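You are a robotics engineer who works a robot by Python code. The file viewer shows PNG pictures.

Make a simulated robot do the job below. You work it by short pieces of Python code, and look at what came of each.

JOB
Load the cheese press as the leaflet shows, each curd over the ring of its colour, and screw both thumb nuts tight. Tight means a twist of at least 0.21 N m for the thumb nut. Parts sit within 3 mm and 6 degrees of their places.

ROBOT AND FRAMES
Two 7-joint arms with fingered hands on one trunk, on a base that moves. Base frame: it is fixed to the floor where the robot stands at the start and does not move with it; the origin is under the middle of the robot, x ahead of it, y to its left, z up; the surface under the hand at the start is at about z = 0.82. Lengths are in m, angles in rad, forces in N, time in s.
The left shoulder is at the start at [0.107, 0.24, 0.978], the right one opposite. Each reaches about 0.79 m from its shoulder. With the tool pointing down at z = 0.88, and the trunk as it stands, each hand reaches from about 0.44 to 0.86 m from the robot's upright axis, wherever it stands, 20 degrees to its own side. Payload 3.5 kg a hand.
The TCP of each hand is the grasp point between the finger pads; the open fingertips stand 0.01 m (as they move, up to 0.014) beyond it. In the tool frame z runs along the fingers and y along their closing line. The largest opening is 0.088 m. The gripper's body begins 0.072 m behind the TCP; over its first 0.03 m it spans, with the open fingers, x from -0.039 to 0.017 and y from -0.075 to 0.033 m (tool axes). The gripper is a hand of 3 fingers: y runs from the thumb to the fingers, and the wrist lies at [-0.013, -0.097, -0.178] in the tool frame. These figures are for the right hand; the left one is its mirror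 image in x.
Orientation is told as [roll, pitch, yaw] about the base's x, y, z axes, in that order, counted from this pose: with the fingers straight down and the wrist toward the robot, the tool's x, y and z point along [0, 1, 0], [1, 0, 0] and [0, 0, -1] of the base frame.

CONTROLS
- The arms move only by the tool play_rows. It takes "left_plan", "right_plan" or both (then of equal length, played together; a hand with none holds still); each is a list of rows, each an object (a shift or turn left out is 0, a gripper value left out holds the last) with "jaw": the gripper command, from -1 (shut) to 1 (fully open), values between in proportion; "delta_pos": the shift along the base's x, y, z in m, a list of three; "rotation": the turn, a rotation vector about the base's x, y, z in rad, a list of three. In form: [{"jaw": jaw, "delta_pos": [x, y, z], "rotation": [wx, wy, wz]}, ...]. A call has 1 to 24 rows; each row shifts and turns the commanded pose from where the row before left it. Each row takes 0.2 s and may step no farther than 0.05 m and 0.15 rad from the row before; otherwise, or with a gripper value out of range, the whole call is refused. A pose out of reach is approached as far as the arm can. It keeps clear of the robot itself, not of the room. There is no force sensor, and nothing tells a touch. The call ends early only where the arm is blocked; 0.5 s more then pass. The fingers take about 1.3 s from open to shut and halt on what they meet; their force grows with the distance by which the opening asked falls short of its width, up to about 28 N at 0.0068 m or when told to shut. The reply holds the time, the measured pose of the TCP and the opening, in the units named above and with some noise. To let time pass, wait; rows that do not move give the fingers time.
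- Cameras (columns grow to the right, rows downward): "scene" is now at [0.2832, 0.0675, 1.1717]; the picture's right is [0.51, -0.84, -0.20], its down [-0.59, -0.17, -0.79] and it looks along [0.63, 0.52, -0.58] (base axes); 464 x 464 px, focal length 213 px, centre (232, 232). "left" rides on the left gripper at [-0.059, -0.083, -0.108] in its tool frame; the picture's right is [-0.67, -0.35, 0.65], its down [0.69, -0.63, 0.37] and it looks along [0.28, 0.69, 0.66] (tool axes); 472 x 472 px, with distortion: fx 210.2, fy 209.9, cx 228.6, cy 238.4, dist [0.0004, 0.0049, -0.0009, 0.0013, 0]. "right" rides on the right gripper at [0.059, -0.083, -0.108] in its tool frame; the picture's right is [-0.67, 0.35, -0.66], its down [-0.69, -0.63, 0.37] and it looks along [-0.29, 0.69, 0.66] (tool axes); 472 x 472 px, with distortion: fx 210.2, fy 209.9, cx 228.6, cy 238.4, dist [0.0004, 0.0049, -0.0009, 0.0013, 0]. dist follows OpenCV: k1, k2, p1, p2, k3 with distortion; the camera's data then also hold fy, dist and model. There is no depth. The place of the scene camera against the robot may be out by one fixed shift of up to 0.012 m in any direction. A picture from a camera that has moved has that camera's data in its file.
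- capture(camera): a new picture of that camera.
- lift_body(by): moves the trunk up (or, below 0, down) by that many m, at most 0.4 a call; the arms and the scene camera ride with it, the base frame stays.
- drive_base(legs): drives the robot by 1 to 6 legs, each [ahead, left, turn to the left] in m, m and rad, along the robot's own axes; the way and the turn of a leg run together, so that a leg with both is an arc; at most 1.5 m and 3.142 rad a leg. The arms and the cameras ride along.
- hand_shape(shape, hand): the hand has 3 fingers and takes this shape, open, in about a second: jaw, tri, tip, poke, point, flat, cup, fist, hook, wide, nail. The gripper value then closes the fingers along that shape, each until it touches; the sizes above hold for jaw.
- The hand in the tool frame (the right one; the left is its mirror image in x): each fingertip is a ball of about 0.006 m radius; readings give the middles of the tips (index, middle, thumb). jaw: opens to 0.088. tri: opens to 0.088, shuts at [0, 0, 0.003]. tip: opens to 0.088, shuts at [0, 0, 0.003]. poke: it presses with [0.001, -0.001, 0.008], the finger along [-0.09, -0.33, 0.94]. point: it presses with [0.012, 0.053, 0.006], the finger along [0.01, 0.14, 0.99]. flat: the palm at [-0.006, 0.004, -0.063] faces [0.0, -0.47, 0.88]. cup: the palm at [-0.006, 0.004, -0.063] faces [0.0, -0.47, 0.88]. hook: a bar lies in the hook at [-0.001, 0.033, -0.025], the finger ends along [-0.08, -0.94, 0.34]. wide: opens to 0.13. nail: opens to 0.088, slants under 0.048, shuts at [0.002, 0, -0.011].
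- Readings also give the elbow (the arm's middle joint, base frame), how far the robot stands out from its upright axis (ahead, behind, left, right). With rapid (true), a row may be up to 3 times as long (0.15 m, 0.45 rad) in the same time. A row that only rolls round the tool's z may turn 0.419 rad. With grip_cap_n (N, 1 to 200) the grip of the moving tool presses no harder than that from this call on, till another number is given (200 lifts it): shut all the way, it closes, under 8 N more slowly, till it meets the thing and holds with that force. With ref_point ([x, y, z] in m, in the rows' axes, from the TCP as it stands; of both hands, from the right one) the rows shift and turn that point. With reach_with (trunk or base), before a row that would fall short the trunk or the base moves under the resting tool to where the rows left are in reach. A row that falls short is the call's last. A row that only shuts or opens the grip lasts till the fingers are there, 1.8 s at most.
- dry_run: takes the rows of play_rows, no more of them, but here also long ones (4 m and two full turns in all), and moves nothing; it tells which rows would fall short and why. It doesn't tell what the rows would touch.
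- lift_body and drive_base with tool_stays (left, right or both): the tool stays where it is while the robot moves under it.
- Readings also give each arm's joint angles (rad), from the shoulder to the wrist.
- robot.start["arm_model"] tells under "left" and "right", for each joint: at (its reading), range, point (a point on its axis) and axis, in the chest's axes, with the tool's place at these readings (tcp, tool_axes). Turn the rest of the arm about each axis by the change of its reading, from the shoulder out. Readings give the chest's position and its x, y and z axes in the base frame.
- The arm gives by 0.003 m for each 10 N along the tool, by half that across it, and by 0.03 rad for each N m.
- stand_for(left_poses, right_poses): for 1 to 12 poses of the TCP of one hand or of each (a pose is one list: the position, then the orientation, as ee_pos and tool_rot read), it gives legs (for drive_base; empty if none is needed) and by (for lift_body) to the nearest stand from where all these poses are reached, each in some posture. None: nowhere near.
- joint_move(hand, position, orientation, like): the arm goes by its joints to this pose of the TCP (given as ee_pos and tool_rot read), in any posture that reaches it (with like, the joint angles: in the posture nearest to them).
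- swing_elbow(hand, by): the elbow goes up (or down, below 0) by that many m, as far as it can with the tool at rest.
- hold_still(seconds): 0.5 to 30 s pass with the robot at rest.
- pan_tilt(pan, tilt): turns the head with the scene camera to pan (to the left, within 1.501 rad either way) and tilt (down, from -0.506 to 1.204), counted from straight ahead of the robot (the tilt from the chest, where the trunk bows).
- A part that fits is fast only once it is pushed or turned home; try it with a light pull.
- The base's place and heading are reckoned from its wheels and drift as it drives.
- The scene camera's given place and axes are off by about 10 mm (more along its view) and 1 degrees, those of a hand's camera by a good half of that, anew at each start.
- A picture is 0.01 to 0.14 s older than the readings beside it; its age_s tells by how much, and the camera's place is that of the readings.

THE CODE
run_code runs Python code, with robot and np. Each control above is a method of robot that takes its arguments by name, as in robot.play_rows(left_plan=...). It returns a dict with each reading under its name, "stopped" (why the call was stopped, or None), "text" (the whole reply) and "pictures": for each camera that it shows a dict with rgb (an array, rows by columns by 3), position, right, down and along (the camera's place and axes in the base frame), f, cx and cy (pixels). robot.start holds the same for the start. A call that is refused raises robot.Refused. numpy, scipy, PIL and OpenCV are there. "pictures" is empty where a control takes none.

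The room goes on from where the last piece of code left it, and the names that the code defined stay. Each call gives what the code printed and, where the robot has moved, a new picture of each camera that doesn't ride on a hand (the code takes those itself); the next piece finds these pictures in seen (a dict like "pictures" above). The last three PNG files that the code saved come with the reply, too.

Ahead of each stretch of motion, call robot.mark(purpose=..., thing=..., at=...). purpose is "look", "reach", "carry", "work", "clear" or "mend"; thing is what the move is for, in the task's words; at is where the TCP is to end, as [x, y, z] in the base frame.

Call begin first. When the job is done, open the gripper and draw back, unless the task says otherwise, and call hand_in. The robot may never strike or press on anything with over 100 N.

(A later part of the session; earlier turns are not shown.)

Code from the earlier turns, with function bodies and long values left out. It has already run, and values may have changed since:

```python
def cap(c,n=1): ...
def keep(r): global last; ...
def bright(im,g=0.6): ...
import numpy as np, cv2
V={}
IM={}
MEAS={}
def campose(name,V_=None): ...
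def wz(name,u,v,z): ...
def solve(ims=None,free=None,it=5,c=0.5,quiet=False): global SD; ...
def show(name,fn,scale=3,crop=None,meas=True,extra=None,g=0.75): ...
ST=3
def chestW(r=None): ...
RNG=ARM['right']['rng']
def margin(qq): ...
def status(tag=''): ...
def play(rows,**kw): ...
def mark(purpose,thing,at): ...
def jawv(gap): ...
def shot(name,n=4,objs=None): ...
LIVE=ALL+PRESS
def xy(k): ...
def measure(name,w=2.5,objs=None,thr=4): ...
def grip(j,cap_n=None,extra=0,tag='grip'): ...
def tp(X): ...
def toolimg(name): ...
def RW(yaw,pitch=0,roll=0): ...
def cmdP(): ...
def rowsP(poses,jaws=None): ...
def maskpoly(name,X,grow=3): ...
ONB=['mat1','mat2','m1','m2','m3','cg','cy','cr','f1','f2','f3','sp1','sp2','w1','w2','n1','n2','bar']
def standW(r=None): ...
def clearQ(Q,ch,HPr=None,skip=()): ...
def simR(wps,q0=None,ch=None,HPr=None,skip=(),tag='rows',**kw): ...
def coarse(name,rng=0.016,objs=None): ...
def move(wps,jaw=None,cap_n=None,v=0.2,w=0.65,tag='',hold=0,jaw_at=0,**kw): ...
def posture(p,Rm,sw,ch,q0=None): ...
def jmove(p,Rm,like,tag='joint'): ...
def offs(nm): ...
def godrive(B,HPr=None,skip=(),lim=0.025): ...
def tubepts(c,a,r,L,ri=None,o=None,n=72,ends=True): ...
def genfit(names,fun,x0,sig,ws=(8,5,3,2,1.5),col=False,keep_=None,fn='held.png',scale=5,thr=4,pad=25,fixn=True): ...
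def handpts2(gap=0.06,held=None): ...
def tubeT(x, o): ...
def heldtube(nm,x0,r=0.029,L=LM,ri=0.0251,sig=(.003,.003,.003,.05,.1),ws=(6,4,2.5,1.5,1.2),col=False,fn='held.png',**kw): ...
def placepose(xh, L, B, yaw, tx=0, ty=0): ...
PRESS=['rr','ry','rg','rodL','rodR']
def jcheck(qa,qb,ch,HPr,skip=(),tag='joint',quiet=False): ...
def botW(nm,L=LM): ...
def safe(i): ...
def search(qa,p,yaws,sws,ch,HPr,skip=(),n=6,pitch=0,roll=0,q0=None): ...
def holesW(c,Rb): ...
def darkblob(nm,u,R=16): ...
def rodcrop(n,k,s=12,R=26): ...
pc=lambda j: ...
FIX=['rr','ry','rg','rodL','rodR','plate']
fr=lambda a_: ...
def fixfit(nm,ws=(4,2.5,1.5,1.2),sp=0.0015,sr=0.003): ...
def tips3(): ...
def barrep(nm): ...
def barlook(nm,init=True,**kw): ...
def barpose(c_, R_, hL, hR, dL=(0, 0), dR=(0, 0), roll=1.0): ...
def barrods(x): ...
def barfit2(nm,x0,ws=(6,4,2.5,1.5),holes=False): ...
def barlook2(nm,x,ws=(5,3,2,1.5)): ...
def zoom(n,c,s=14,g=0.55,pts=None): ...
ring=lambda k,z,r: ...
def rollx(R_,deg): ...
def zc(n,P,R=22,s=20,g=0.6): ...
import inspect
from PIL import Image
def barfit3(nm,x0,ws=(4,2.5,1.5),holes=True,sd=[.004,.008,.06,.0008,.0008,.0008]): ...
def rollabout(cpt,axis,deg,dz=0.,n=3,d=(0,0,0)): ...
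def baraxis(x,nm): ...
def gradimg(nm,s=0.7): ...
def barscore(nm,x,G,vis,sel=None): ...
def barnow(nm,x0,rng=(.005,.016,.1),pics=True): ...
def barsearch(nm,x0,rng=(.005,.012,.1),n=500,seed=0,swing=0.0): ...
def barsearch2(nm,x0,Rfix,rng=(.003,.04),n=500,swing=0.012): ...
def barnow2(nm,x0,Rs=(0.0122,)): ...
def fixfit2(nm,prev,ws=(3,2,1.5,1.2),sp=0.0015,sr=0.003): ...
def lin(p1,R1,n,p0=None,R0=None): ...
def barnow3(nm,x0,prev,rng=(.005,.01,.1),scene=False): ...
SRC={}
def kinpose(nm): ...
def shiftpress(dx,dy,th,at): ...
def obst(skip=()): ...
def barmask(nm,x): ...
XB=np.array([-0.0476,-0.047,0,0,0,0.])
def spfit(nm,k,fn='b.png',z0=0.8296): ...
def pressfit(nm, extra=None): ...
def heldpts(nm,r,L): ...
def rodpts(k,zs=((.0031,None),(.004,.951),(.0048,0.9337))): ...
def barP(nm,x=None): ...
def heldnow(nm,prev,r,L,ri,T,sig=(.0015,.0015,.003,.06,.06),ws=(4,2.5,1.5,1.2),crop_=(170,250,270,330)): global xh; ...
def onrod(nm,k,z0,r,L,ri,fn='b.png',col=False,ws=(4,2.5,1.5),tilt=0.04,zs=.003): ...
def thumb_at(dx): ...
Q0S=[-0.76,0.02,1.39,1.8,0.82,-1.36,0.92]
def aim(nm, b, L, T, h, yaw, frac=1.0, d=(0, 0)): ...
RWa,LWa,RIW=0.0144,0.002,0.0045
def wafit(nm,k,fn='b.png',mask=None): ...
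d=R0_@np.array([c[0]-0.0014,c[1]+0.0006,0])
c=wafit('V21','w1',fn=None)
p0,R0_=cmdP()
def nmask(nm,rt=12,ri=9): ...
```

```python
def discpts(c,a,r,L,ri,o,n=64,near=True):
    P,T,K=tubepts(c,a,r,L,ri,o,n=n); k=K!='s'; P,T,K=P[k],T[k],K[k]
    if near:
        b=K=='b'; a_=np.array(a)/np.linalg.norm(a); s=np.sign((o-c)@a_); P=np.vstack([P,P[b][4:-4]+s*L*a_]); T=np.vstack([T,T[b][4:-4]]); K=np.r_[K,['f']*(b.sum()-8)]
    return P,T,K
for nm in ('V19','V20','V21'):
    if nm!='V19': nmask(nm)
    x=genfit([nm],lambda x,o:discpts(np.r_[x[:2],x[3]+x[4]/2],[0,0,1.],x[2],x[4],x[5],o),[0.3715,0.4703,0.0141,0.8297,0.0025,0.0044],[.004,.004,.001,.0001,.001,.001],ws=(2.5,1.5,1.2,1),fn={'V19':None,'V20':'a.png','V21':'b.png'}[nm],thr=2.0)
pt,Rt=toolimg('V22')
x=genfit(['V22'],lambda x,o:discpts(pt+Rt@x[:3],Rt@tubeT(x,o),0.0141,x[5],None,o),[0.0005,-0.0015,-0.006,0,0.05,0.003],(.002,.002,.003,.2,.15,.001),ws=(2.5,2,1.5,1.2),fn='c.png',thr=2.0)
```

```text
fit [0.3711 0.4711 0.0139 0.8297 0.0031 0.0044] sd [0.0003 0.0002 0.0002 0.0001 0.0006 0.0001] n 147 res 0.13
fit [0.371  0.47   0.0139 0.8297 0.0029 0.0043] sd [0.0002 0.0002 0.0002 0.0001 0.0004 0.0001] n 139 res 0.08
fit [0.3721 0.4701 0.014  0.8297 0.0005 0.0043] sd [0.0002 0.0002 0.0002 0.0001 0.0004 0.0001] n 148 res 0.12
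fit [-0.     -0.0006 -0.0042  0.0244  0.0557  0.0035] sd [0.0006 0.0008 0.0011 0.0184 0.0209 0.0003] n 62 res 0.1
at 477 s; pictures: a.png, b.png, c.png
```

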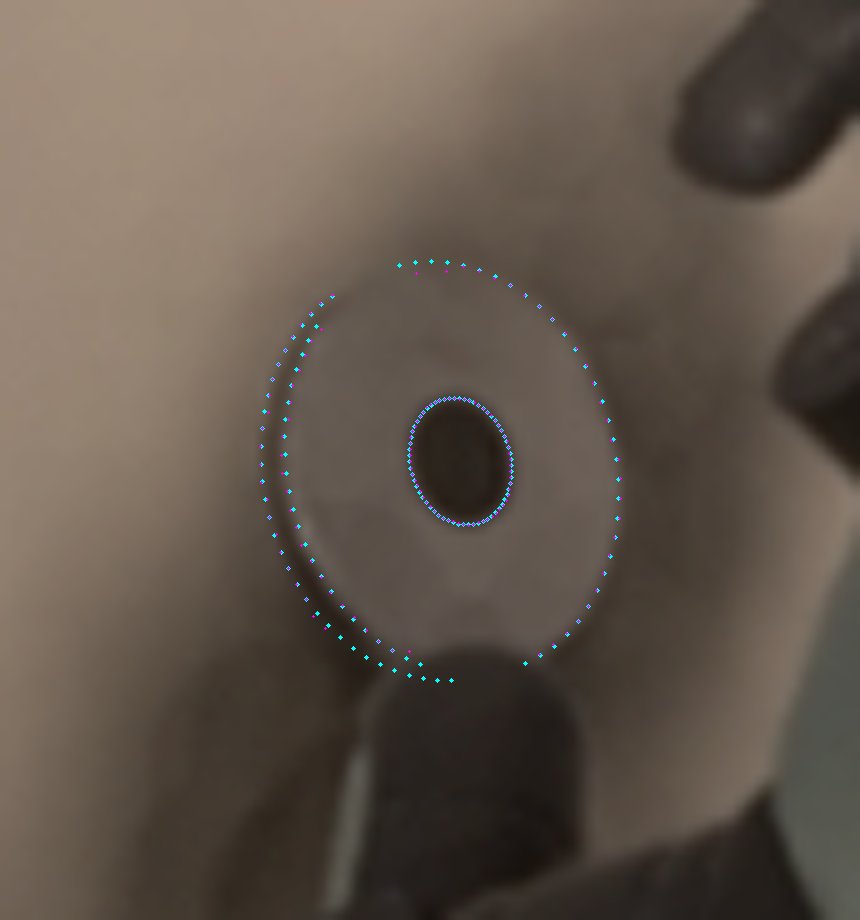

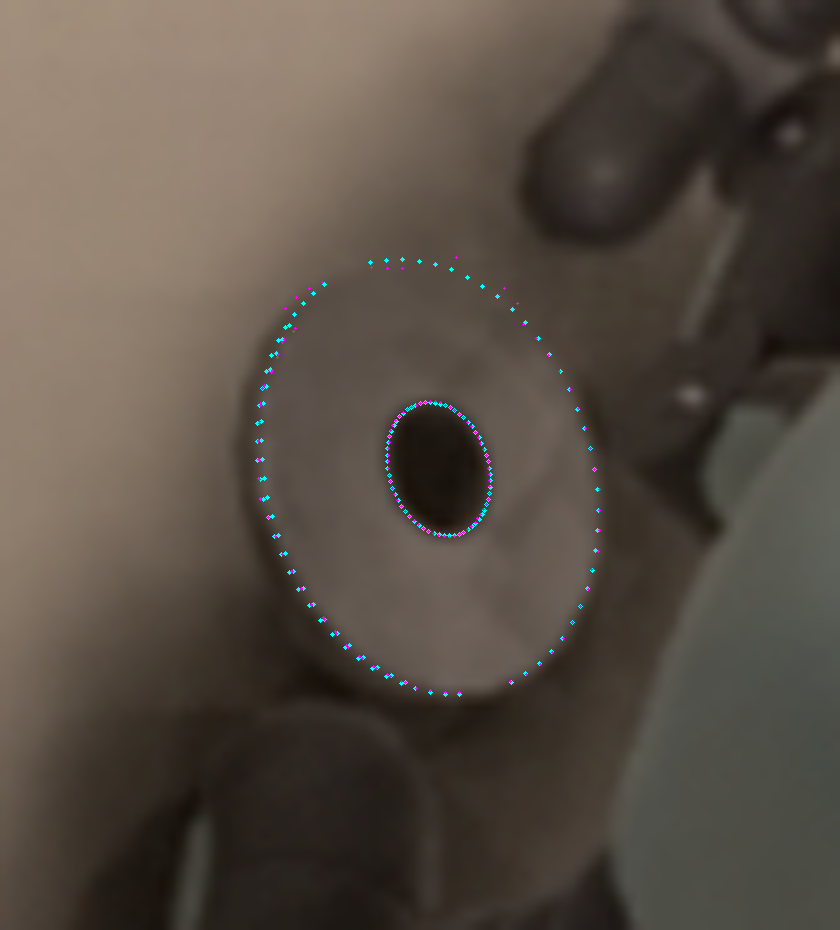

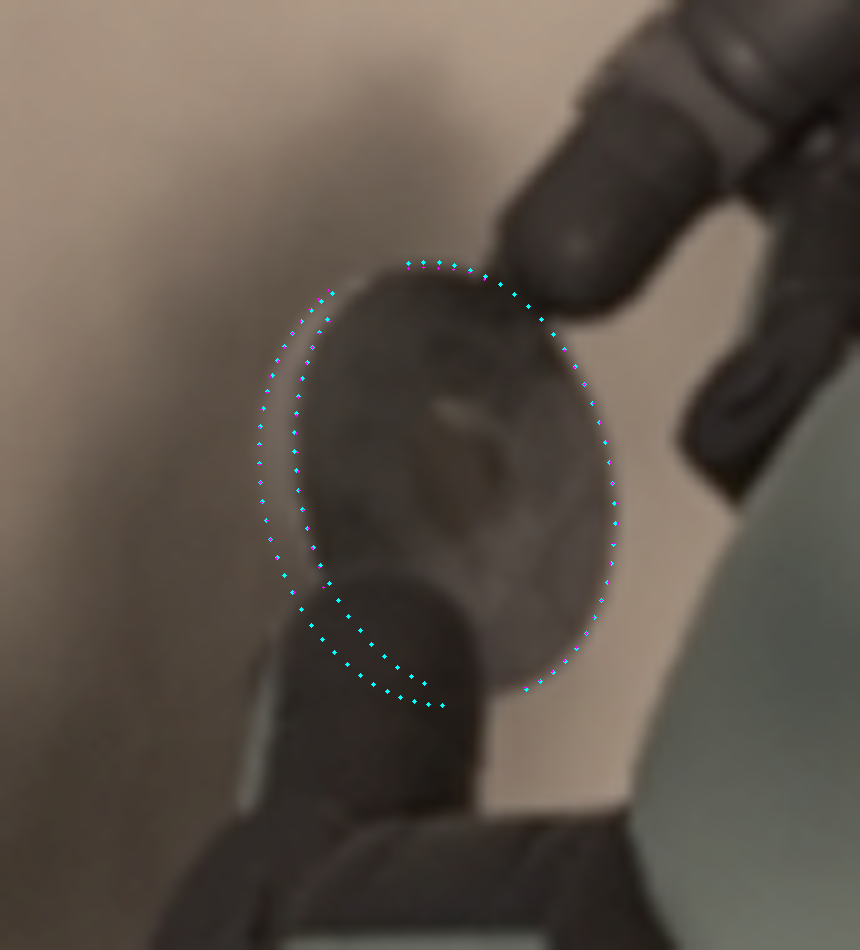

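```python
RWa,LWa,RIW=0.0139,0.003,0.0044
def helddisc(nm,x0,r,L,ri,sig=(.001,.001,.001,.08,.08),ws=(2.5,2,1.5,1.2),fn='b.png',thr=2.0,col=False):
    pt,Rt=toolimg(nm); x=genfit([nm],lambda x,o:discpts(pt+Rt@x[:3],Rt@tubeT(x,o),r,L,ri,o),x0,sig,ws=ws,fn=fn,thr=thr,col=col)
    print('  tool mm',(x[:3]*1000).round(1),'tilt',np.degrees(x[3:]).round(1)); return x
xh=helddisc('V22',np.array([0.0012,-0.0018,-0.0058,0.02,0.05]),RWa,LWa,None,fn=None)
HW=handpts2(0.03)
ch=chestW(); qa=np.array(last['right_joint angles']); T=np.r_[xy('rodL'),V['tip_z']]
pp,Rp=placepose(xh,LWa,T+[0,0,0.011],0); print(pp,Rp.round(3))
p0,R0_=cmdP(); w0=(p0+[0,0,0.08],R0_); q0_=simR([w0],HPr=HW)
wp=np.array([0.385,0.66,1.03]); out=search(q0_,wp,[-10,0],[85,92,100],ch,HW,n=3)
simR([(pp+[0,0,0.035],Rp),(pp,Rp),(pp-[0,0,0.03],Rp)],q0=out[0][3],HPr=HW,skip=('rodL','bar'))
out=search(qa,wp,[-10,0],[85,92,100],ch,HW,n=3)
```

```text
fit [ 0.0009 -0.0017 -0.0059  0.0193  0.0485] sd [0.0004 0.0005 0.0006 0.0186 0.0184] n 62 res 0.22
  tool mm [ 0.9 -1.7 -5.9] tilt [1.1 2.8]
[0.375  0.8958 0.9818] [[ 0.     1.     0.019]
 [ 0.999  0.    -0.049]
 [-0.049  0.019 -0.999]]
rows leaf 0.064 obj 0.049 (end 0.095) margin 0.39 j4 sw 124>125 [-0.76  0.27  0.92  2.12  0.78 -1.67  1.47]
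   0 85 6.12 {'leaf': 0.067, 'obj': 0.029, 'wall': 0.175, 'tilt': 4.494, 'dev': 0.03, 'dq': 1.035, 'len': 0.225, 'mg': 0.206} [-0.95  1.31  0.65  2.05  1.27 -1.7   2.23]
   0 92 5.40 {'leaf': 0.066, 'obj': 0.021, 'wall': 0.18, 'tilt': 3.95, 'dev': 0.022, 'dq': 0.951, 'len': 0.22, 'mg': 0.305} [-0.85  1.22  0.64  2.06  1.27 -1.79  2.19]
   -10 85 4.92 {'leaf': 0.067, 'obj': 0.02, 'wall': 0.179, 'tilt': 5.019, 'dev': 0.022, 'dq': 1.077, 'len': 0.22, 'mg': 0.273} [-0.88  1.35  0.59  2.03  1.38 -1.86  2.46]
rows leaf 0.041 obj 0.056 (end 0.056) margin 0.25 j1 sw 82>100 [ 0.45  1.16 -0.49  1.3   1.15 -1.82  2.22]
   0 85 4.82 {'leaf': 0.068, 'obj': 0.02, 'wall': 0.157, 'tilt': 6.257, 'dev': 0.048, 'dq': 1.085, 'len': 0.284, 'mg': 0.206} [-0.95  1.31  0.65  2.05  1.27 -1.7   2.23]
   -10 85 1.87 {'leaf': 0.064, 'obj': 0.009, 'wall': 0.161, 'tilt': 6.724, 'dev': 0.04, 'dq': 1.127, 'len': 0.276, 'mg': 0.273} [-0.88  1.35  0.59  2.03  1.38 -1.86  2.46]
   0 92 1.77 {'leaf': 0.063, 'obj': 0.009, 'wall': 0.164, 'tilt': 5.563, 'dev': 0.038, 'dq': 1.001, 'len': 0.275, 'mg': 0.305} [-0.85  1.22  0.64  2.06  1.27 -1.79  2.19]
at 477 s; pictures: none, as the robot has not moved
```

```python
w0=[(p0+[0,0,0.06],R0_),(np.array([0.376,0.50,1.01]),RW(-5))]; q0_=simR(w0,HPr=HW)
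wp=np.array([0.385,0.70,1.025]); qb,ok=posture(wp,RW(0),88,ch); i=jcheck(q0_,qb,ch,HW); assert ok; safe(i)
move(w0,v=0.18,tag='up')
i=jcheck(last['right_joint angles'],qb,ch,HW); safe(i); jmove(wp,RW(0),qb)
pp=pp+[-0.0005,-0.0008,0]
move([(pp+[0,-0.02,0.036],Rp),(pp+[0,0,0.034],Rp,0.06),(pp,Rp,0.05)],v=0.2,tag='hover')
def discnow(nm,prev,r,L,ri,T,k,sig=(.0007,.0007,.0007,.05,.05),ws=(2.5,2,1.5,1.2),mask=nmask,col=False,zb=(150,240,270,345)):
    global xh
    shot(nm,objs=PRESS); barmask(nm,XB); maskpoly(nm,heldpts(nm,r,L),3)
    for kk in ('rodL','rodR'):
        c=np.r_[xy(kk),0.945]; o,Rc_=campose(nm)
        if (c-o)@Rc_[:,2]>0.06: maskpoly(nm,tubepts(c,[0,0,1.],0.0105,0.022,None,o)[0],2)
    fixfit2(nm,prev) if prev else fixfit(nm,ws=(5,3,2,1.5))
    mask(nm); xh=helddisc(nm,xh,r,L,ri,sig=sig,ws=ws,col=col); b,a=botW(nm,L); print('bottom - tip',((b-T)*1000).round(1),a.round(3),'offs',(offs(nm)[0]*1000).round(1),'tips',last['right_fingertips'])
    Image.fromarray(zoom(nm,zb,8,0.6,pts=np.vstack([rodpts(k,((.0031,0.9760),(.0098,.955),(.0098,.9356)))]))).save('a.png'); return b
b=discnow('V23',None,RWa,LWa,None,T,'rodL')
```

```text
rows leaf 0.063 obj 0.050 (end 0.108) margin 0.28 j4 sw 124>126 [-0.75  0.42  1.03  2.24  1.06 -1.95  1.57]
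joint leaf 0.072 obj 0.037 wall 0.191 tilt 4 len 0.20 dev 0.008 dq 0.94 zmin 1.010 zmax 1.025 margin 0.43 [-0.72  1.36  0.48  1.98  1.3  -1.77  2.27]
up t 478.7 tcp [0.3768 0.5016 1.0112] yaw -5.2 err mm [0.8 1.6 1.2] mrad [-2.  6.  4.] gap 0.0209 q [-0.76  0.43  1.03  2.23  1.06 -1.93  1.57] sw 125 clr 0.075 
joint leaf 0.075 obj 0.037 wall 0.190 tilt 4 len 0.20 dev 0.008 dq 0.93 zmin 1.011 zmax 1.025 margin 0.43 [-0.72  1.36  0.48  1.98  1.3  -1.77  2.27]
joint t 480.5 tcp [0.3849 0.7007 1.0249] yaw 0.2 err mm [-0.1  0.7 -0.1] mrad [-0. -3. -3.] gap 0.0 q [-0.72  1.34  0.5   1.98  1.3  -1.79  2.25] sw 88 clr 0.082 
hover t 483.8 tcp [0.3734 0.8958 0.9819] yaw -0.1 err mm [-1.1  0.9  0.1] mrad [ 0. -2.  2.] gap 0.0 q [ 0.42  1.18 -0.38  1.37  1.2  -1.94  2.24] sw 103 clr 0.054 
{'V23': (160, 0.24)}
fit [ 0.001  -0.001  -0.0065  0.0239  0.0923] sd [0.0004 0.0004 0.0006 0.0344 0.035 ] n 12 res 0.39
  tool mm [ 1.  -1.  -6.5] tilt [1.4 5.3]
bottom - tip [ 0.7 -0.4 11.4] [ 0.001 -0.043  0.999] offs [ 0.6  0.2 -0.1] tips [[0.0047, 0.0017, -0.0103], [-0.0068, -0.0019, -0.0479], [0.002, -0.0058, -0.0124]]
at 484 s; pictures: scene, b.png, a.png
```

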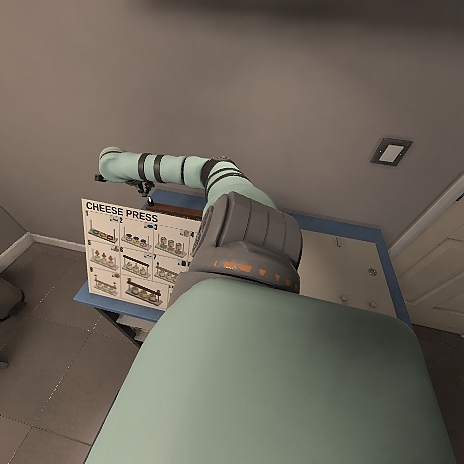

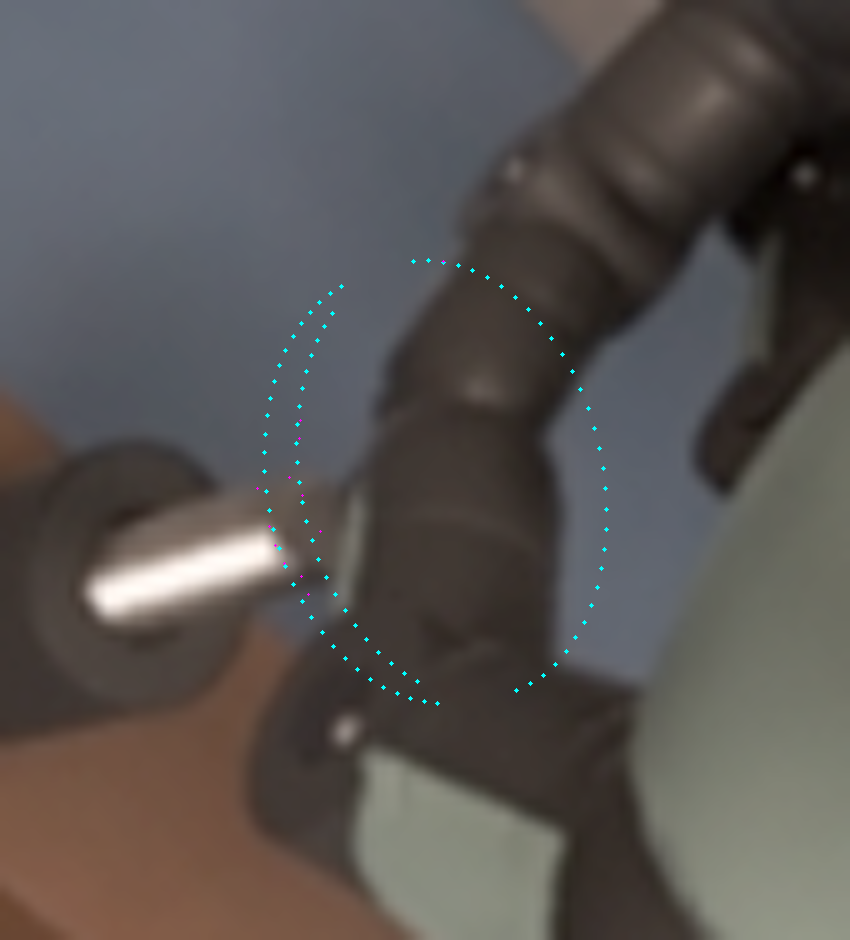

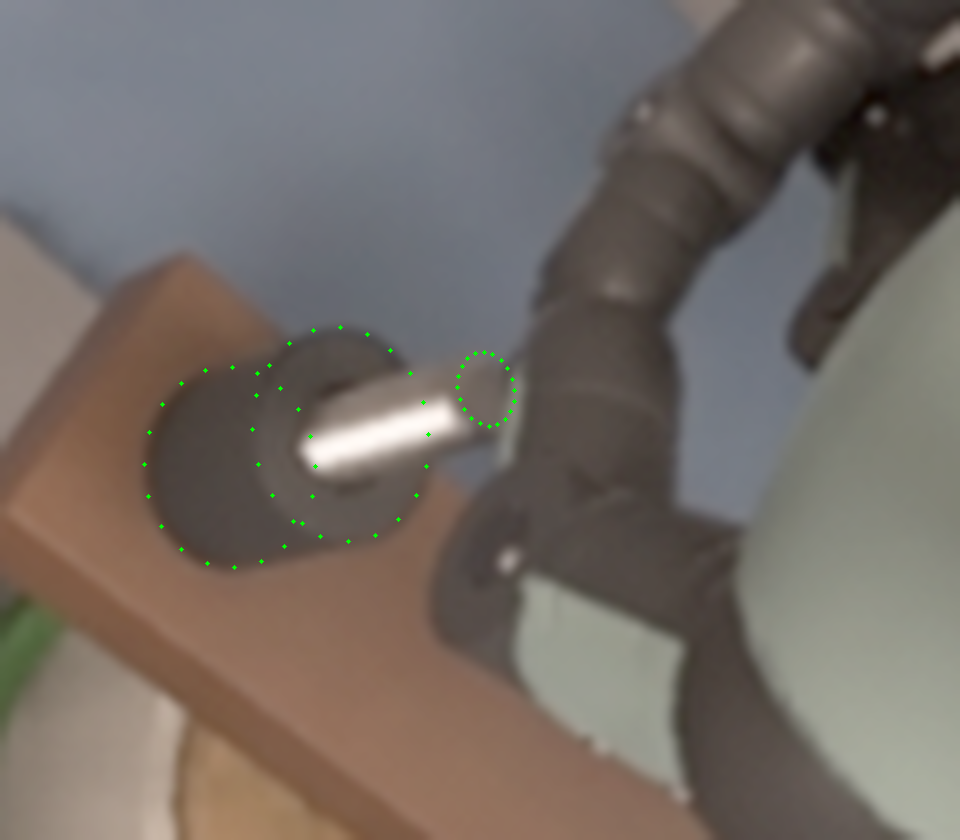

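```python
p=cap('right',6); s=cap('scene',6)
Image.fromarray(cv2.resize(bright(p['rgb'],0.75),None,fx=2.4,fy=2.4,interpolation=cv2.INTER_LANCZOS4)).save('a.png')
Image.fromarray(cv2.resize(bright(s['rgb'][150:350,100:440],0.75),None,fx=4,fy=4,interpolation=cv2.INTER_LANCZOS4)).save('b.png')
```

```text
at 484 s; pictures: a.png, b.png
```

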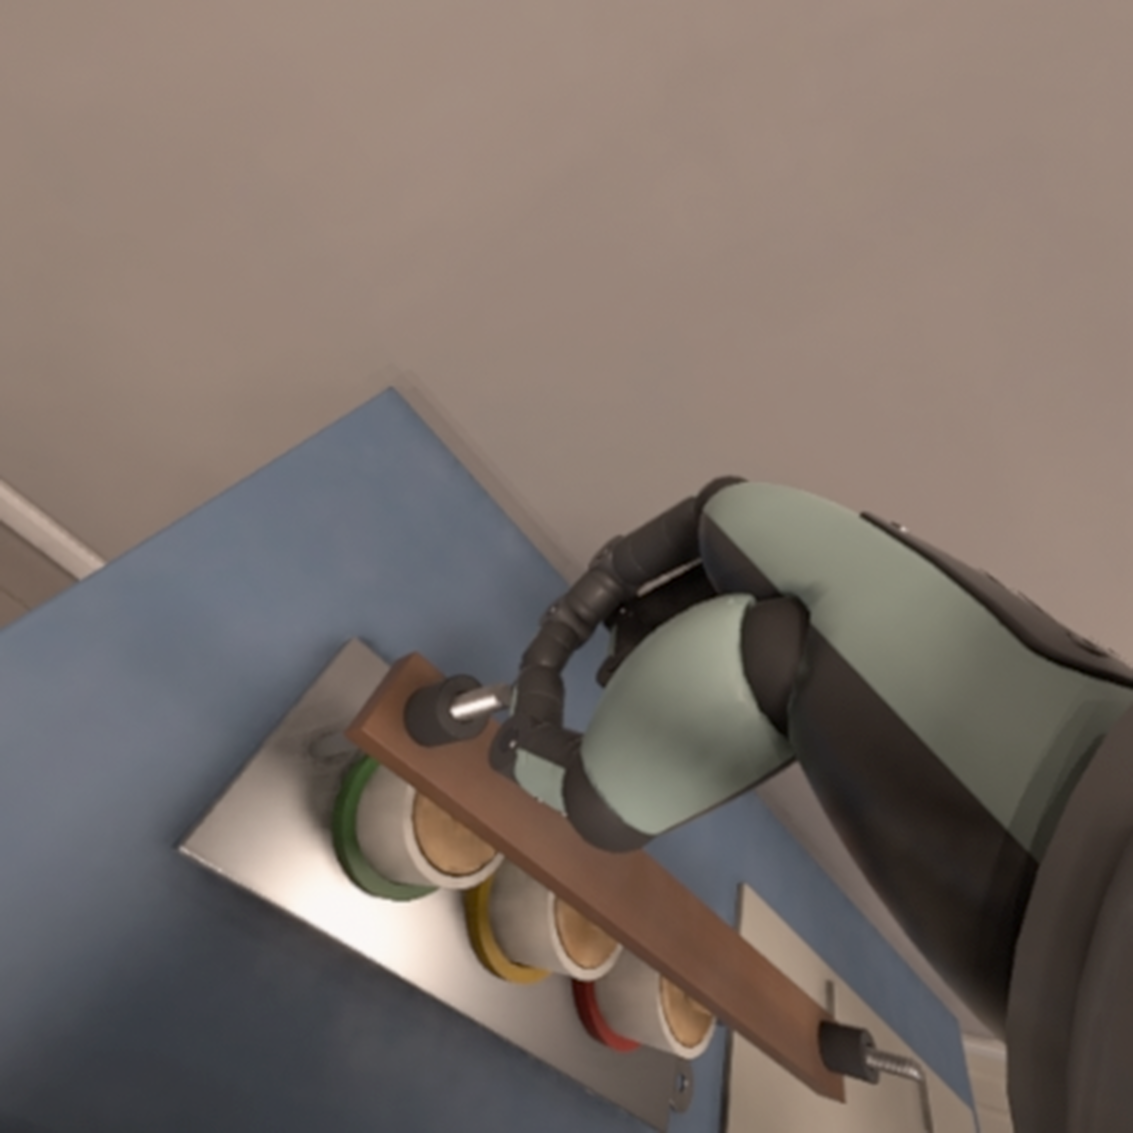

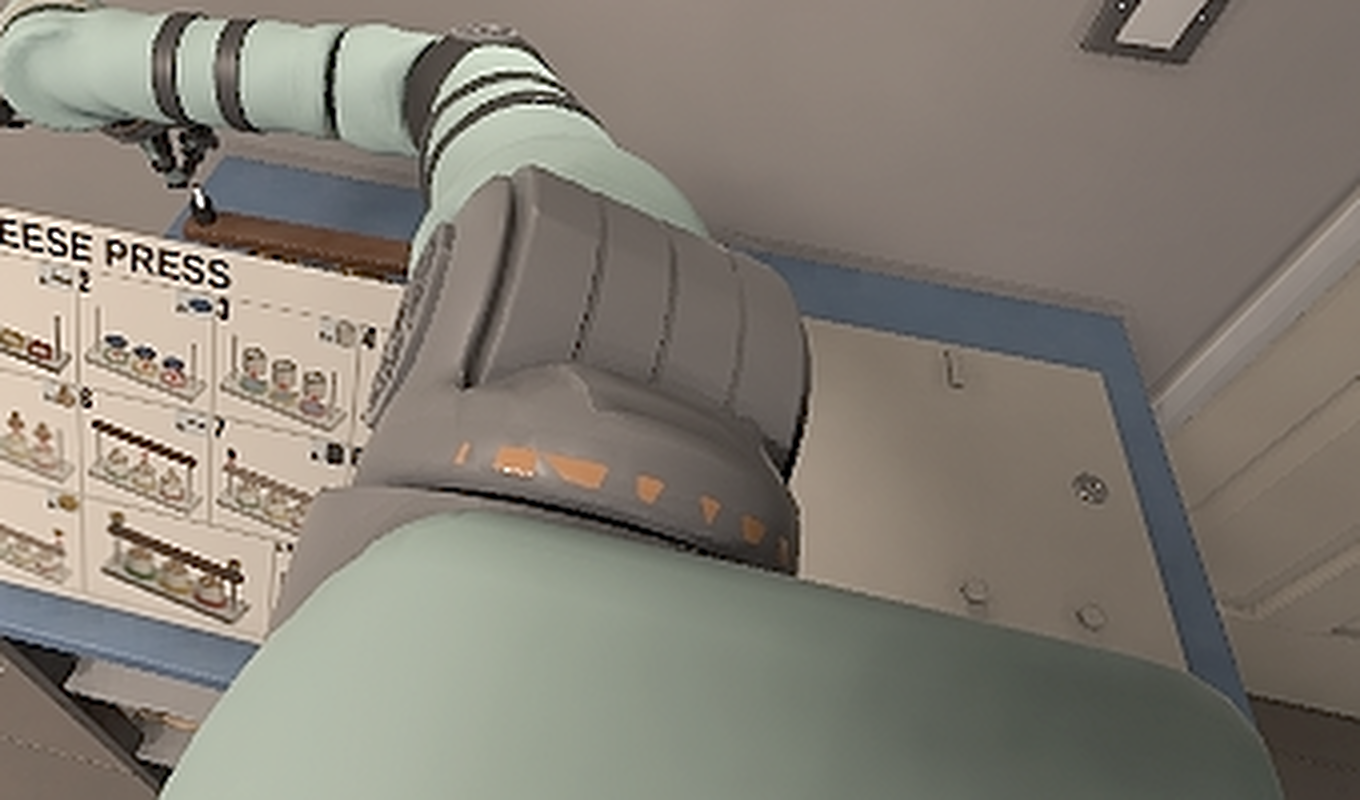

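```python
ONB.append('w1'); LIVE.append('w1')
Image.fromarray(zoom('V23',(255,425,315,472),18,0.6)).save('a.png')
print(V['base_z'],[xy(f'pc{i}') for i in range(4)],xy('rr'),V['ring_r'])
print(wz('V23',np.array([284.3,451.7]),V['base_z']+0.003))
IM['V23']['mask'][:]=False
x=genfit(['V23'],lambda x,o:discpts(np.array([x[0],x[1],x[2]]),[x[3],x[4],1.],RWa,LWa,RIW,o),[*np.ravel(wz('V23',np.array([284.3,451.7]),V['base_z']+0.003))[:2],V['base_z']+0.0015,0,0],[.01,.01,.002,.2,.2],ws=(3,2,1.5),fn='b.png',thr=2.0)
```

```text
0.8359065231286942 [array([0.3257, 0.5966]), array([0.4319, 0.5984]), array([0.4273, 0.9172]), array([0.3206, 0.9154])] [0.3765 0.6716] 0.035970650592191115
Traceback (most recent call last):
  File "code341", line 5, in <module>
    print(wz('V23',np.array([284.3,451.7]),V['base_z']+0.003))
          ~~^^^^^^^^^^^^^^^^^^^^^^^^^^^^^^^^^^^^^^^^^^^^^^^^^
TypeError: wz() missing 1 required positional argument: 'z'
at 484 s; pictures: a.png
```

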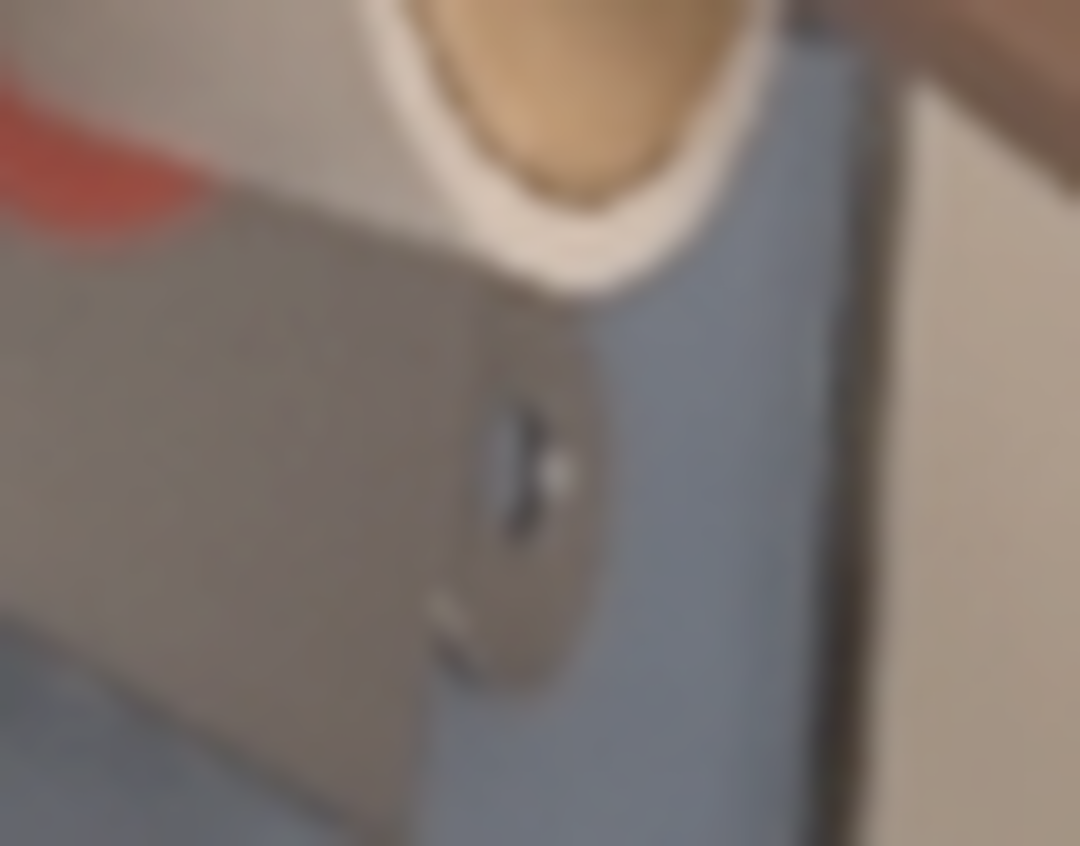

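```python
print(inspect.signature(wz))
for z in (0.824,0.839): print(z,wz('V23',283.5,450.8,z))
print([ (k,xy(k).round(3)) for k in ('bFL','bBL','bFR','bBR')])
```

```text
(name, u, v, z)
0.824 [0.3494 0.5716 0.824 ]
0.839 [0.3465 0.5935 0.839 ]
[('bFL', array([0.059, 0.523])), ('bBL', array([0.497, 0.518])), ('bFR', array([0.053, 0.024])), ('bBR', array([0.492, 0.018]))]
at 484 s; pictures: none, as the robot has not moved
```

```python
V['w1_x'],V['w1_y']=0.3494,0.5716
ch=chestW(); p0,R0_=cmdP(); way=[(p0+[0,-0.005,0.025],R0_),(np.array([0.385,0.68,1.03]),RW(-10,4,0),0.25)]
qa=simR(way,HPr=HW,skip=('bar','rodL'))
for yw in (-10,-22,-35):
  for sw in (100,110,120):
    pa=np.array([0.35,0.555,0.99]); qb,ok=posture(pa,RW(yw),sw,ch); i=jcheck(qa,qb,ch,HW,tag=f'{yw} {sw}')
    simR([(np.array([0.349,0.565,0.87]),RW(yw)),(np.array([0.349,0.570,0.815]),RW(yw))],q0=qb,HPr=HW,skip=('w1',))
```

```text
rows leaf 0.057 obj 0.066 (end 0.066) margin 0.30 j1 sw 103>81 [-0.85  1.42  0.57  1.96  1.47 -1.79  2.42]
-10 100 leaf 0.045 obj 0.013 wall 0.191 tilt 4 len 0.14 dev 0.009 dq 0.60 zmin 0.990 zmax 1.030 margin 0.19 [-0.97  0.82  0.68  2.26  1.09 -1.89  2.22]
rows leaf 0.000 obj 0.012 (end 0.012) margin 0.25 j1 sw 103>102 [-0.68  0.66  0.25  1.83  0.53 -1.5   2.12]
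-10 110 leaf 0.045 obj 0.015 wall 0.191 tilt 4 len 0.14 dev 0.007 dq 0.72 zmin 0.990 zmax 1.030 margin 0.25 [-0.86  0.7   0.71  2.27  1.07 -2.    2.12]
rows leaf -0.001 obj 0.012 (end 0.012) margin 0.27 j4 sw 109>107 [-0.66  0.6   0.3   1.83  0.51 -1.5   2.05]
-10 120 leaf 0.042 obj 0.019 wall 0.191 tilt 4 len 0.14 dev 0.006 dq 0.84 zmin 0.990 zmax 1.030 margin 0.24 [-0.75  0.58  0.77  2.27  1.05 -2.09  2.02]
rows leaf -0.003 obj 0.012 (end 0.012) margin 0.27 j4 sw 118>115 [-0.63  0.5   0.37  1.83  0.47 -1.51  1.94]
-22 100 leaf 0.047 obj 0.017 wall 0.191 tilt 4 len 0.14 dev 0.007 dq 0.54 zmin 0.990 zmax 1.030 margin 0.24 [-0.92  0.89  0.64  2.23  1.24 -2.12  2.55]
rows leaf 0.003 obj 0.015 (end 0.015) margin 0.26 j1 sw 99>98 [-0.64  0.77  0.16  1.8   0.69 -1.68  2.45]
-22 110 leaf 0.046 obj 0.020 wall 0.191 tilt 4 len 0.14 dev 0.007 dq 0.66 zmin 0.990 zmax 1.030 margin 0.27 [-0.81  0.76  0.68  2.24  1.22 -2.24  2.47]
rows leaf -0.001 obj 0.015 (end 0.015) margin 0.30 j4 sw 109>105 [-0.62  0.68  0.24  1.8   0.64 -1.7   2.36]
-22 120 leaf 0.038 obj 0.024 wall 0.191 tilt 4 len 0.14 dev 0.009 dq 0.78 zmin 0.990 zmax 1.030 margin 0.27 [-0.71  0.64  0.73  2.24  1.19 -2.34  2.39]
rows leaf -0.005 obj 0.015 (end 0.015) margin 0.30 j4 sw 118>112 [-0.6   0.59  0.3   1.8   0.59 -1.71  2.27]
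-35 100 leaf 0.052 obj 0.020 wall 0.191 tilt 4 len 0.14 dev 0.005 dq 0.57 zmin 0.990 zmax 1.030 margin 0.09 [-0.86  0.95  0.61  2.18  1.47 -2.35  2.92]
rows leaf -0.002 obj 0.015 (end 0.015) margin 0.16 j7 sw 110>110 [-0.55  0.67  0.25  1.75  0.77 -1.91  2.59]
-35 110 leaf 0.047 obj 0.023 wall 0.191 tilt 4 len 0.14 dev 0.007 dq 0.73 zmin 0.990 zmax 1.030 margin 0.11 [-0.76  0.82  0.64  2.19  1.47 -2.51  2.89]
rows leaf -0.004 obj 0.015 (end 0.015) margin 0.24 j7 sw 121>112 [-0.54  0.64  0.27  1.75  0.75 -1.91  2.56]
-35 120 leaf 0.037 obj 0.027 wall 0.191 tilt 4 len 0.14 dev 0.010 dq 0.88 zmin 0.990 zmax 1.030 margin 0.15 [-0.66  0.7   0.69  2.19  1.46 -2.67  2.85]
rows leaf -0.005 obj 0.015 (end 0.015) margin 0.25 j7 sw 122>113 [-0.54  0.63  0.28  1.75  0.75 -1.91  2.56]
at 484 s; pictures: none, as the robot has not moved
```

```python
print(last['trunk travel left (down, up)'],standW(),chestW()[1])
for n_ in 'godrive simdrive chest_from chest_at arcat'.split(): print(SRC[n_][1])
for dy in (-0.06,-0.10,-0.14):
  c2=(ch[0],ch[1]+np.array([0.042*dy,dy,0]))
  for yw in (-12,-22):
    for sw in (100,115,130):
        qb,ok=posture(np.array([0.349,0.570,0.815]),RW(yw),sw,c2); c,d,P_,s_=clearQ(qb[None],c2,HW,('w1',))
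        q2,ok2=posture(np.r_[xy('rodR'),0.95],RW(yw),sw,c2); c_2=clearQ(q2[None],c2,HW,('rodR','bar'))[0]
        print(dy,yw,sw,ok,'leaf %.3f obj %.3f mg %.2f'%(c[0],d[0],margin(qb)),qb.round(2),'rodR leaf %.3f mg %.2f'%(c_2[0],margin(q2)))
```

```text
[-0.36, 0.095] [-0.2528  0.4933 87.6136] [-0.2537  0.4755  1.2845]
-0.06 -12 100 True leaf 0.031 obj 0.013 mg 0.64 [-0.51  0.86  0.05  1.75  0.69 -1.62  2.36] rodR leaf 0.045 mg 0.57
-0.06 -12 115 True leaf 0.028 obj 0.013 mg 0.67 [-0.49  0.67  0.22  1.75  0.58 -1.66  2.17] rodR leaf 0.031 mg 0.59
-0.06 -12 130 True leaf 0.024 obj 0.013 mg 0.72 [-0.43  0.48  0.38  1.75  0.46 -1.66  1.96] rodR leaf 0.013 mg 0.58
-0.06 -22 100 True leaf 0.029 obj 0.015 mg 0.43 [-0.46  0.89  0.01  1.71  0.81 -1.76  2.57] rodR leaf 0.048 mg 0.33
-0.06 -22 115 True leaf 0.026 obj 0.015 mg 0.60 [-0.44  0.7   0.18  1.71  0.69 -1.81  2.4 ] rodR leaf 0.031 mg 0.44
-0.06 -22 130 True leaf 0.022 obj 0.015 mg 0.76 [-0.39  0.51  0.35  1.72  0.54 -1.83  2.2 ] rodR leaf 0.013 mg 0.50
-0.1 -12 100 True leaf 0.034 obj 0.013 mg 0.58 [-0.38  0.93 -0.05  1.68  0.76 -1.66  2.43] rodR leaf 0.045 mg 0.53
-0.1 -12 115 True leaf 0.032 obj 0.013 mg 0.75 [-0.37  0.74  0.13  1.68  0.64 -1.71  2.25] rodR leaf 0.035 mg 0.64
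-0.1 -12 130 True leaf 0.028 obj 0.013 mg 0.82 [-0.33  0.55  0.3   1.68  0.5  -1.72  2.05] rodR leaf 0.018 mg 0.66
-0.1 -22 100 True leaf 0.031 obj 0.015 mg 0.37 [-0.32  0.95 -0.09  1.63  0.88 -1.79  2.63] rodR leaf 0.048 mg 0.30
-0.1 -22 115 True leaf 0.029 obj 0.015 mg 0.53 [-0.32  0.76  0.09  1.63  0.75 -1.86  2.47] rodR leaf 0.035 mg 0.39
-0.1 -22 130 True leaf 0.025 obj 0.015 mg 0.72 [-0.28  0.58  0.27  1.64  0.59 -1.88  2.28] rodR leaf 0.018 mg 0.48
-0.14 -12 100 True leaf 0.035 obj 0.013 mg 0.54 [-0.23  0.97 -0.16  1.59  0.82 -1.68  2.46] rodR leaf 0.045 mg 0.51
-0.14 -12 115 True leaf 0.034 obj 0.013 mg 0.70 [-0.24  0.79  0.04  1.59  0.69 -1.74  2.3 ] rodR leaf 0.037 mg 0.61
-0.14 -12 130 True leaf 0.031 obj 0.013 mg 0.88 [-0.22  0.61  0.22  1.59  0.54 -1.76  2.12] rodR leaf 0.022 mg 0.65
-0.14 -22 100 True leaf 0.032 obj 0.015 mg 0.35 [-0.17  0.99 -0.2   1.54  0.94 -1.8   2.66] rodR leaf 0.048 mg 0.29
-0.14 -22 115 True leaf 0.031 obj 0.015 mg 0.49 [-0.19  0.81  0.    1.54  0.8  -1.88  2.51] rodR leaf 0.037 mg 0.37
-0.14 -22 130 True leaf 0.027 obj 0.015 mg 0.66 [-0.17  0.63  0.19  1.54  0.63 -1.91  2.34] rodR leaf 0.021 mg 0.48
at 484 s; pictures: none, as the robot has not moved
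```

```python
for dz in (0.05,0.085):
  c2=(ch[0],ch[1]+np.array([0,0,dz])); print('dz',dz)
  for nm,p_,yws,sws,q0 in (('w1',[0.349,0.570,0.815],(-12,-22),(100,115),None),('rodR',[*xy('rodR'),0.95],(-10,30,90),(90,110),None),('rodL',[*xy('rodL'),0.95],(0,45,90),(90,105),None),('w2',[*xy('w2'),0.824],(-60,-90),(130,150),Q0S),('n1',[*xy('n1'),0.84],(-20,),(125,),None)):
    for yw in yws:
      for sw in sws:
        qb,ok=posture(np.array(p_),RW(yw),sw,c2,q0); c,d,P_,s_=clearQ(qb[None],c2,HW,('w1','w2','rodR','rodL','bar','n1'))
        print('  ',nm,yw,sw,ok,'leaf %.3f mg %.2f'%(c[0],margin(qb)),qb.round(2))
print(RNG.round(2))
```

```text
dz 0.05
   w1 -12 100 True leaf 0.019 mg 0.55 [-0.6   0.69  0.1   1.65  0.45 -1.38  2.22]
   w1 -12 115 True leaf 0.015 mg 0.59 [-0.57  0.51  0.28  1.65  0.36 -1.38  2.  ]
   w1 -22 100 True leaf 0.014 mg 0.58 [-0.56  0.73  0.07  1.62  0.57 -1.53  2.42]
   w1 -22 115 True leaf 0.009 mg 0.63 [-0.53  0.55  0.24  1.62  0.45 -1.55  2.23]
   rodR -10 90 True leaf 0.045 mg 0.43 [-0.72  1.06  0.25  1.92  0.92 -1.65  2.35]
   rodR -10 110 True leaf 0.033 mg 0.53 [-0.62  0.79  0.41  1.93  0.83 -1.78  2.13]
   rodR 30 90 True leaf 0.040 mg 0.27 [-0.89  0.91  0.42  1.92  0.74 -0.99  1.36]
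   rodR 30 110 True leaf 0.040 mg 0.41 [-0.75  0.66  0.56  1.93  0.8  -1.15  1.08]
   rodR 90 90 True leaf 0.093 mg 0.31 [-0.85  0.94  0.51  1.57  1.99 -0.87 -0.7 ]
   rodR 90 110 True leaf 0.093 mg 0.46 [-0.7   0.74  0.69  1.58  1.83 -1.18 -0.58]
   rodL 0 90 True leaf 0.042 mg 0.75 [ 0.49  1.17 -0.73  1.22  1.12 -1.56  2.26]
   rodL 0 105 True leaf 0.042 mg 0.84 [ 0.39  1.05 -0.44  1.22  0.98 -1.67  2.17]
   rodL 45 90 True leaf 0.037 mg 1.17 [ 0.2   1.24 -0.46  1.34  0.97 -0.94  1.29]
   rodL 45 105 True leaf 0.037 mg 1.17 [ 0.12  1.09 -0.2   1.34  0.92 -1.07  1.16]
   rodL 90 90 True leaf 0.084 mg 0.95 [ 0.21  1.23 -0.41  1.07  1.91 -0.74 -0.37]
   rodL 90 105 True leaf 0.071 mg 1.03 [ 0.16  1.11 -0.15  1.07  1.73 -0.9  -0.32]
   w2 -60 130 True leaf 0.212 mg 0.47 [-0.68  0.28  1.53  0.75  0.47 -0.79  1.  ]
   w2 -60 150 True leaf 0.192 mg 0.59 [-0.56  0.3   1.87  0.75  0.31 -0.81  0.79]
   w2 -90 130 True leaf 0.192 mg 0.50 [-0.65  0.46  1.46  0.54  0.35 -1.07  1.71]
   w2 -90 150 True leaf 0.178 mg 0.50 [-0.56  0.47  1.79  0.54  0.09 -1.06  1.58]
   n1 -20 125 True leaf 0.017 mg 0.40 [-0.75  0.09  0.52  1.94  0.23 -1.39  1.8 ]
dz 0.085
   w1 -12 100 True leaf 0.014 mg 0.62 [-0.53  0.66  0.05  1.5   0.37 -1.28  2.21]
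   w1 -12 115 True leaf 0.010 mg 0.64 [-0.51  0.49  0.24  1.5   0.27 -1.27  2.  ]
   w1 -22 100 True leaf 0.007 mg 0.59 [-0.49  0.7   0.01  1.48  0.48 -1.42  2.41]
   w1 -22 115 True leaf 0.002 mg 0.68 [-0.47  0.53  0.2   1.48  0.37 -1.42  2.22]
   rodR -10 90 True leaf 0.045 mg 0.50 [-0.66  1.02  0.15  1.84  0.82 -1.57  2.34]
   rodR -10 110 True leaf 0.036 mg 0.57 [-0.58  0.76  0.33  1.84  0.72 -1.68  2.11]
   rodR 30 90 True leaf 0.040 mg 0.33 [-0.82  0.89  0.32  1.83  0.64 -0.91  1.36]
   rodR 30 110 True leaf 0.040 mg 0.45 [-0.71  0.64  0.5   1.84  0.71 -1.06  1.05]
   rodR 90 90 True leaf 0.093 mg 0.38 [-0.77  0.92  0.43  1.48  2.   -0.83 -0.79]
   rodR 90 110 True leaf 0.093 mg 0.51 [-0.65  0.72  0.63  1.49  1.81 -1.12 -0.68]
   rodL 0 90 True leaf 0.042 mg 0.78 [ 0.5   1.1  -0.77  1.11  1.04 -1.46  2.23]
   rodL 0 105 True leaf 0.042 mg 0.87 [ 0.4   0.99 -0.48  1.11  0.9  -1.56  2.13]
   rodL 45 90 True leaf 0.037 mg 1.21 [ 0.23  1.17 -0.52  1.25  0.9  -0.86  1.28]
   rodL 45 105 True leaf 0.037 mg 1.21 [ 0.15  1.04 -0.25  1.24  0.85 -0.97  1.13]
   rodL 90 90 True leaf 0.084 mg 0.89 [ 0.26  1.16 -0.48  0.95  1.97 -0.69 -0.5 ]
   rodL 90 105 True leaf 0.084 mg 0.91 [ 0.21  1.05 -0.21  0.95  1.77 -0.84 -0.45]
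   w2 -60 130 True leaf 0.207 mg 0.30 [-0.64  0.45  1.52  0.34  0.44 -0.5   0.85]
   w2 -60 150 True leaf 0.200 mg 0.30 [-0.58  0.46  1.86  0.34  0.23 -0.51  0.71]
   w2 -90 130 False leaf 0.194 mg 0.21 [-0.66  0.52  0.74  0.24  0.93 -0.92  1.78]
   w2 -90 150 False leaf 0.144 mg -0.16 [-0.5   0.71  0.62 -0.12  1.14 -0.66  1.45]
   n1 -20 125 True leaf 0.017 mg 0.45 [-0.71  0.08  0.5   1.8   0.14 -1.28  1.81]
[[-1.15  2.97]
 [-0.4   2.57]
 [-2.57  2.57]
 [ 0.03  2.51]
 [-2.86  2.86]
 [-2.86  2.86]
 [-3.    3.  ]]
at 484 s; pictures: none, as the robot has not moved
```

```python
mark('mend','washer',[0.349,0.57,0.815])
p0,R0_=cmdP(); move([(p0+[0.003,-0.01,0.025],R0_),(np.array([0.385,0.83,1.03]),RW(-5,3,0))],v=0.14,jaw=jawv(0.040),tag='up')
a=standW(); godrive([a[0]-0.11*np.cos(np.radians(a[2])),a[1]-0.11*np.sin(np.radians(a[2])),a[2]],HW)
print(standW(),ST); status('backed')
shot('V24',objs=PRESS+['w1']); barmask('V24',XB); coarse('V24',0.012,FIX); 
for w in (5,3,2,1.5): MEAS['V24']=[]; measure('V24',w,objs=FIX); solve(ims=['V24'],free=lambda a_:a_.startswith('iV24_') or a_.startswith(f'st{ST}_'),it=3,c=max(.4,w/4),quiet=w!=1.5)
print(standW()); show('V24','a.png',2)
```

```text
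up t 485.3 tcp [0.3847 0.8298 1.0317] yaw -4.8 err mm [-0.3 -0.2  1.7] mrad [-0. -2. -3.] gap 0.0402 q [ 0.11  1.42 -0.16  1.62  1.47 -1.95  2.36] sw 93 clr 0.100 
drive [-0.11 -0.    0.  ] [0.096 0.078]
robot [-0.2547  0.3875] 87.8 
drove t 487.1 tcp [0.3789 0.718  1.0318] yaw -4.5 err mm [-2.8 -8.8  1.8] mrad [-0.  1. -4.] gap 0.0402 q [ 0.12  1.42 -0.16  1.62  1.47 -1.95  2.37] sw 93 clr 0.095 
[-0.2547  0.3875 87.8428] 17
backed t 487.1 tcp [0.3789 0.718  1.0318] yaw -4.5 err mm [0. 0. 0.] mrad [0. 0. 0.] gap 0.0402 q [ 0.12  1.42 -0.16  1.62  1.47 -1.95  2.37] sw 93 clr 0.095 
coarse 3.0 -1.5 4.43
{'V24': (111, 0.41)}
[-0.2576  0.3945 87.108 ]
at 487 s; pictures: scene, a.png
```

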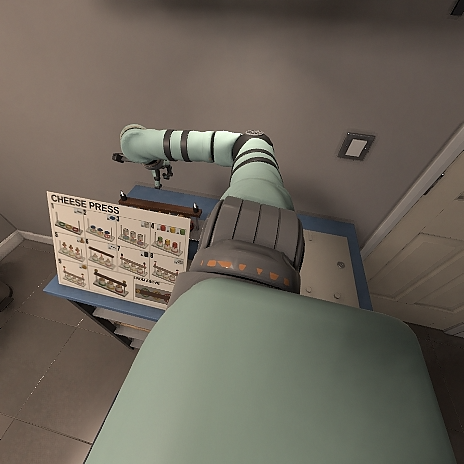

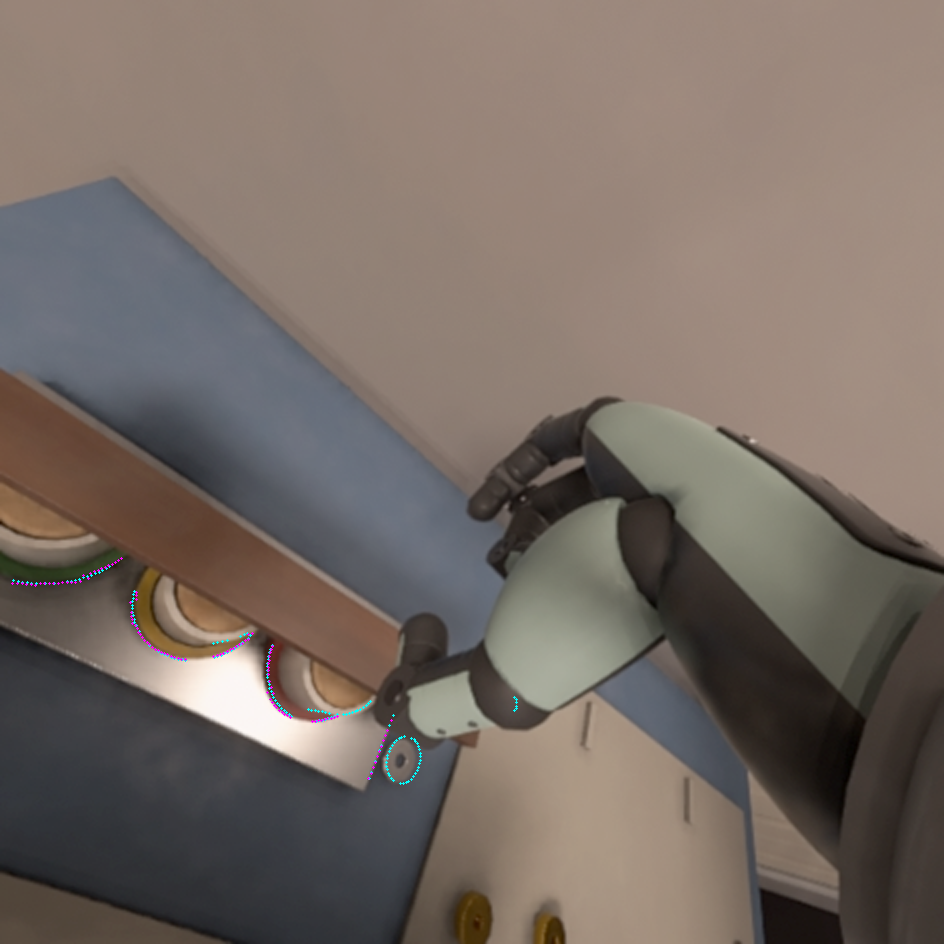

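```python
IM['V24']['mask'][:]=False
x=genfit(['V24'],lambda x,o:discpts(np.r_[x[:2],0.821+LWa/2],[0,0,1.],RWa,LWa,RIW,o,near=False),[0.349,0.572],[.005,.005],ws=(4,2.5,1.5),fn=None,thr=2.0)
V['w1_x'],V['w1_y']=x; ch=chestW()
way=[(np.array([0.375,0.60,1.03]),RW(-12)),(np.array([0.355,0.555,1.0]),RW(-18)),(np.r_[xy('w1')+[0,-0.012],0.93],RW(-18)),(np.r_[xy('w1')+[0,-0.003],0.85],RW(-18),0.1)]
q_=simR(way,HPr=HW,skip=('w1',)); simR([(np.r_[xy('w1')+[0,-0.002],0.815],RW(-18))],q0=q_,HPr=HW,skip=('w1',))
```

```text
fit [0.3483 0.5702] sd [0.0002 0.0003] n 128 res 0.21
rows leaf 0.007 obj 0.018 (end 0.018) margin 0.25 j7 sw 90>88 [-0.35  1.13 -0.16  1.74  1.   -1.77  2.67]
rows leaf 0.023 obj 0.017 (end 0.017) margin 0.34 j7 sw 88>89 [-0.29  1.07 -0.23  1.63  0.91 -1.69  2.64]
at 487 s; pictures: none, as the robot has not moved
```

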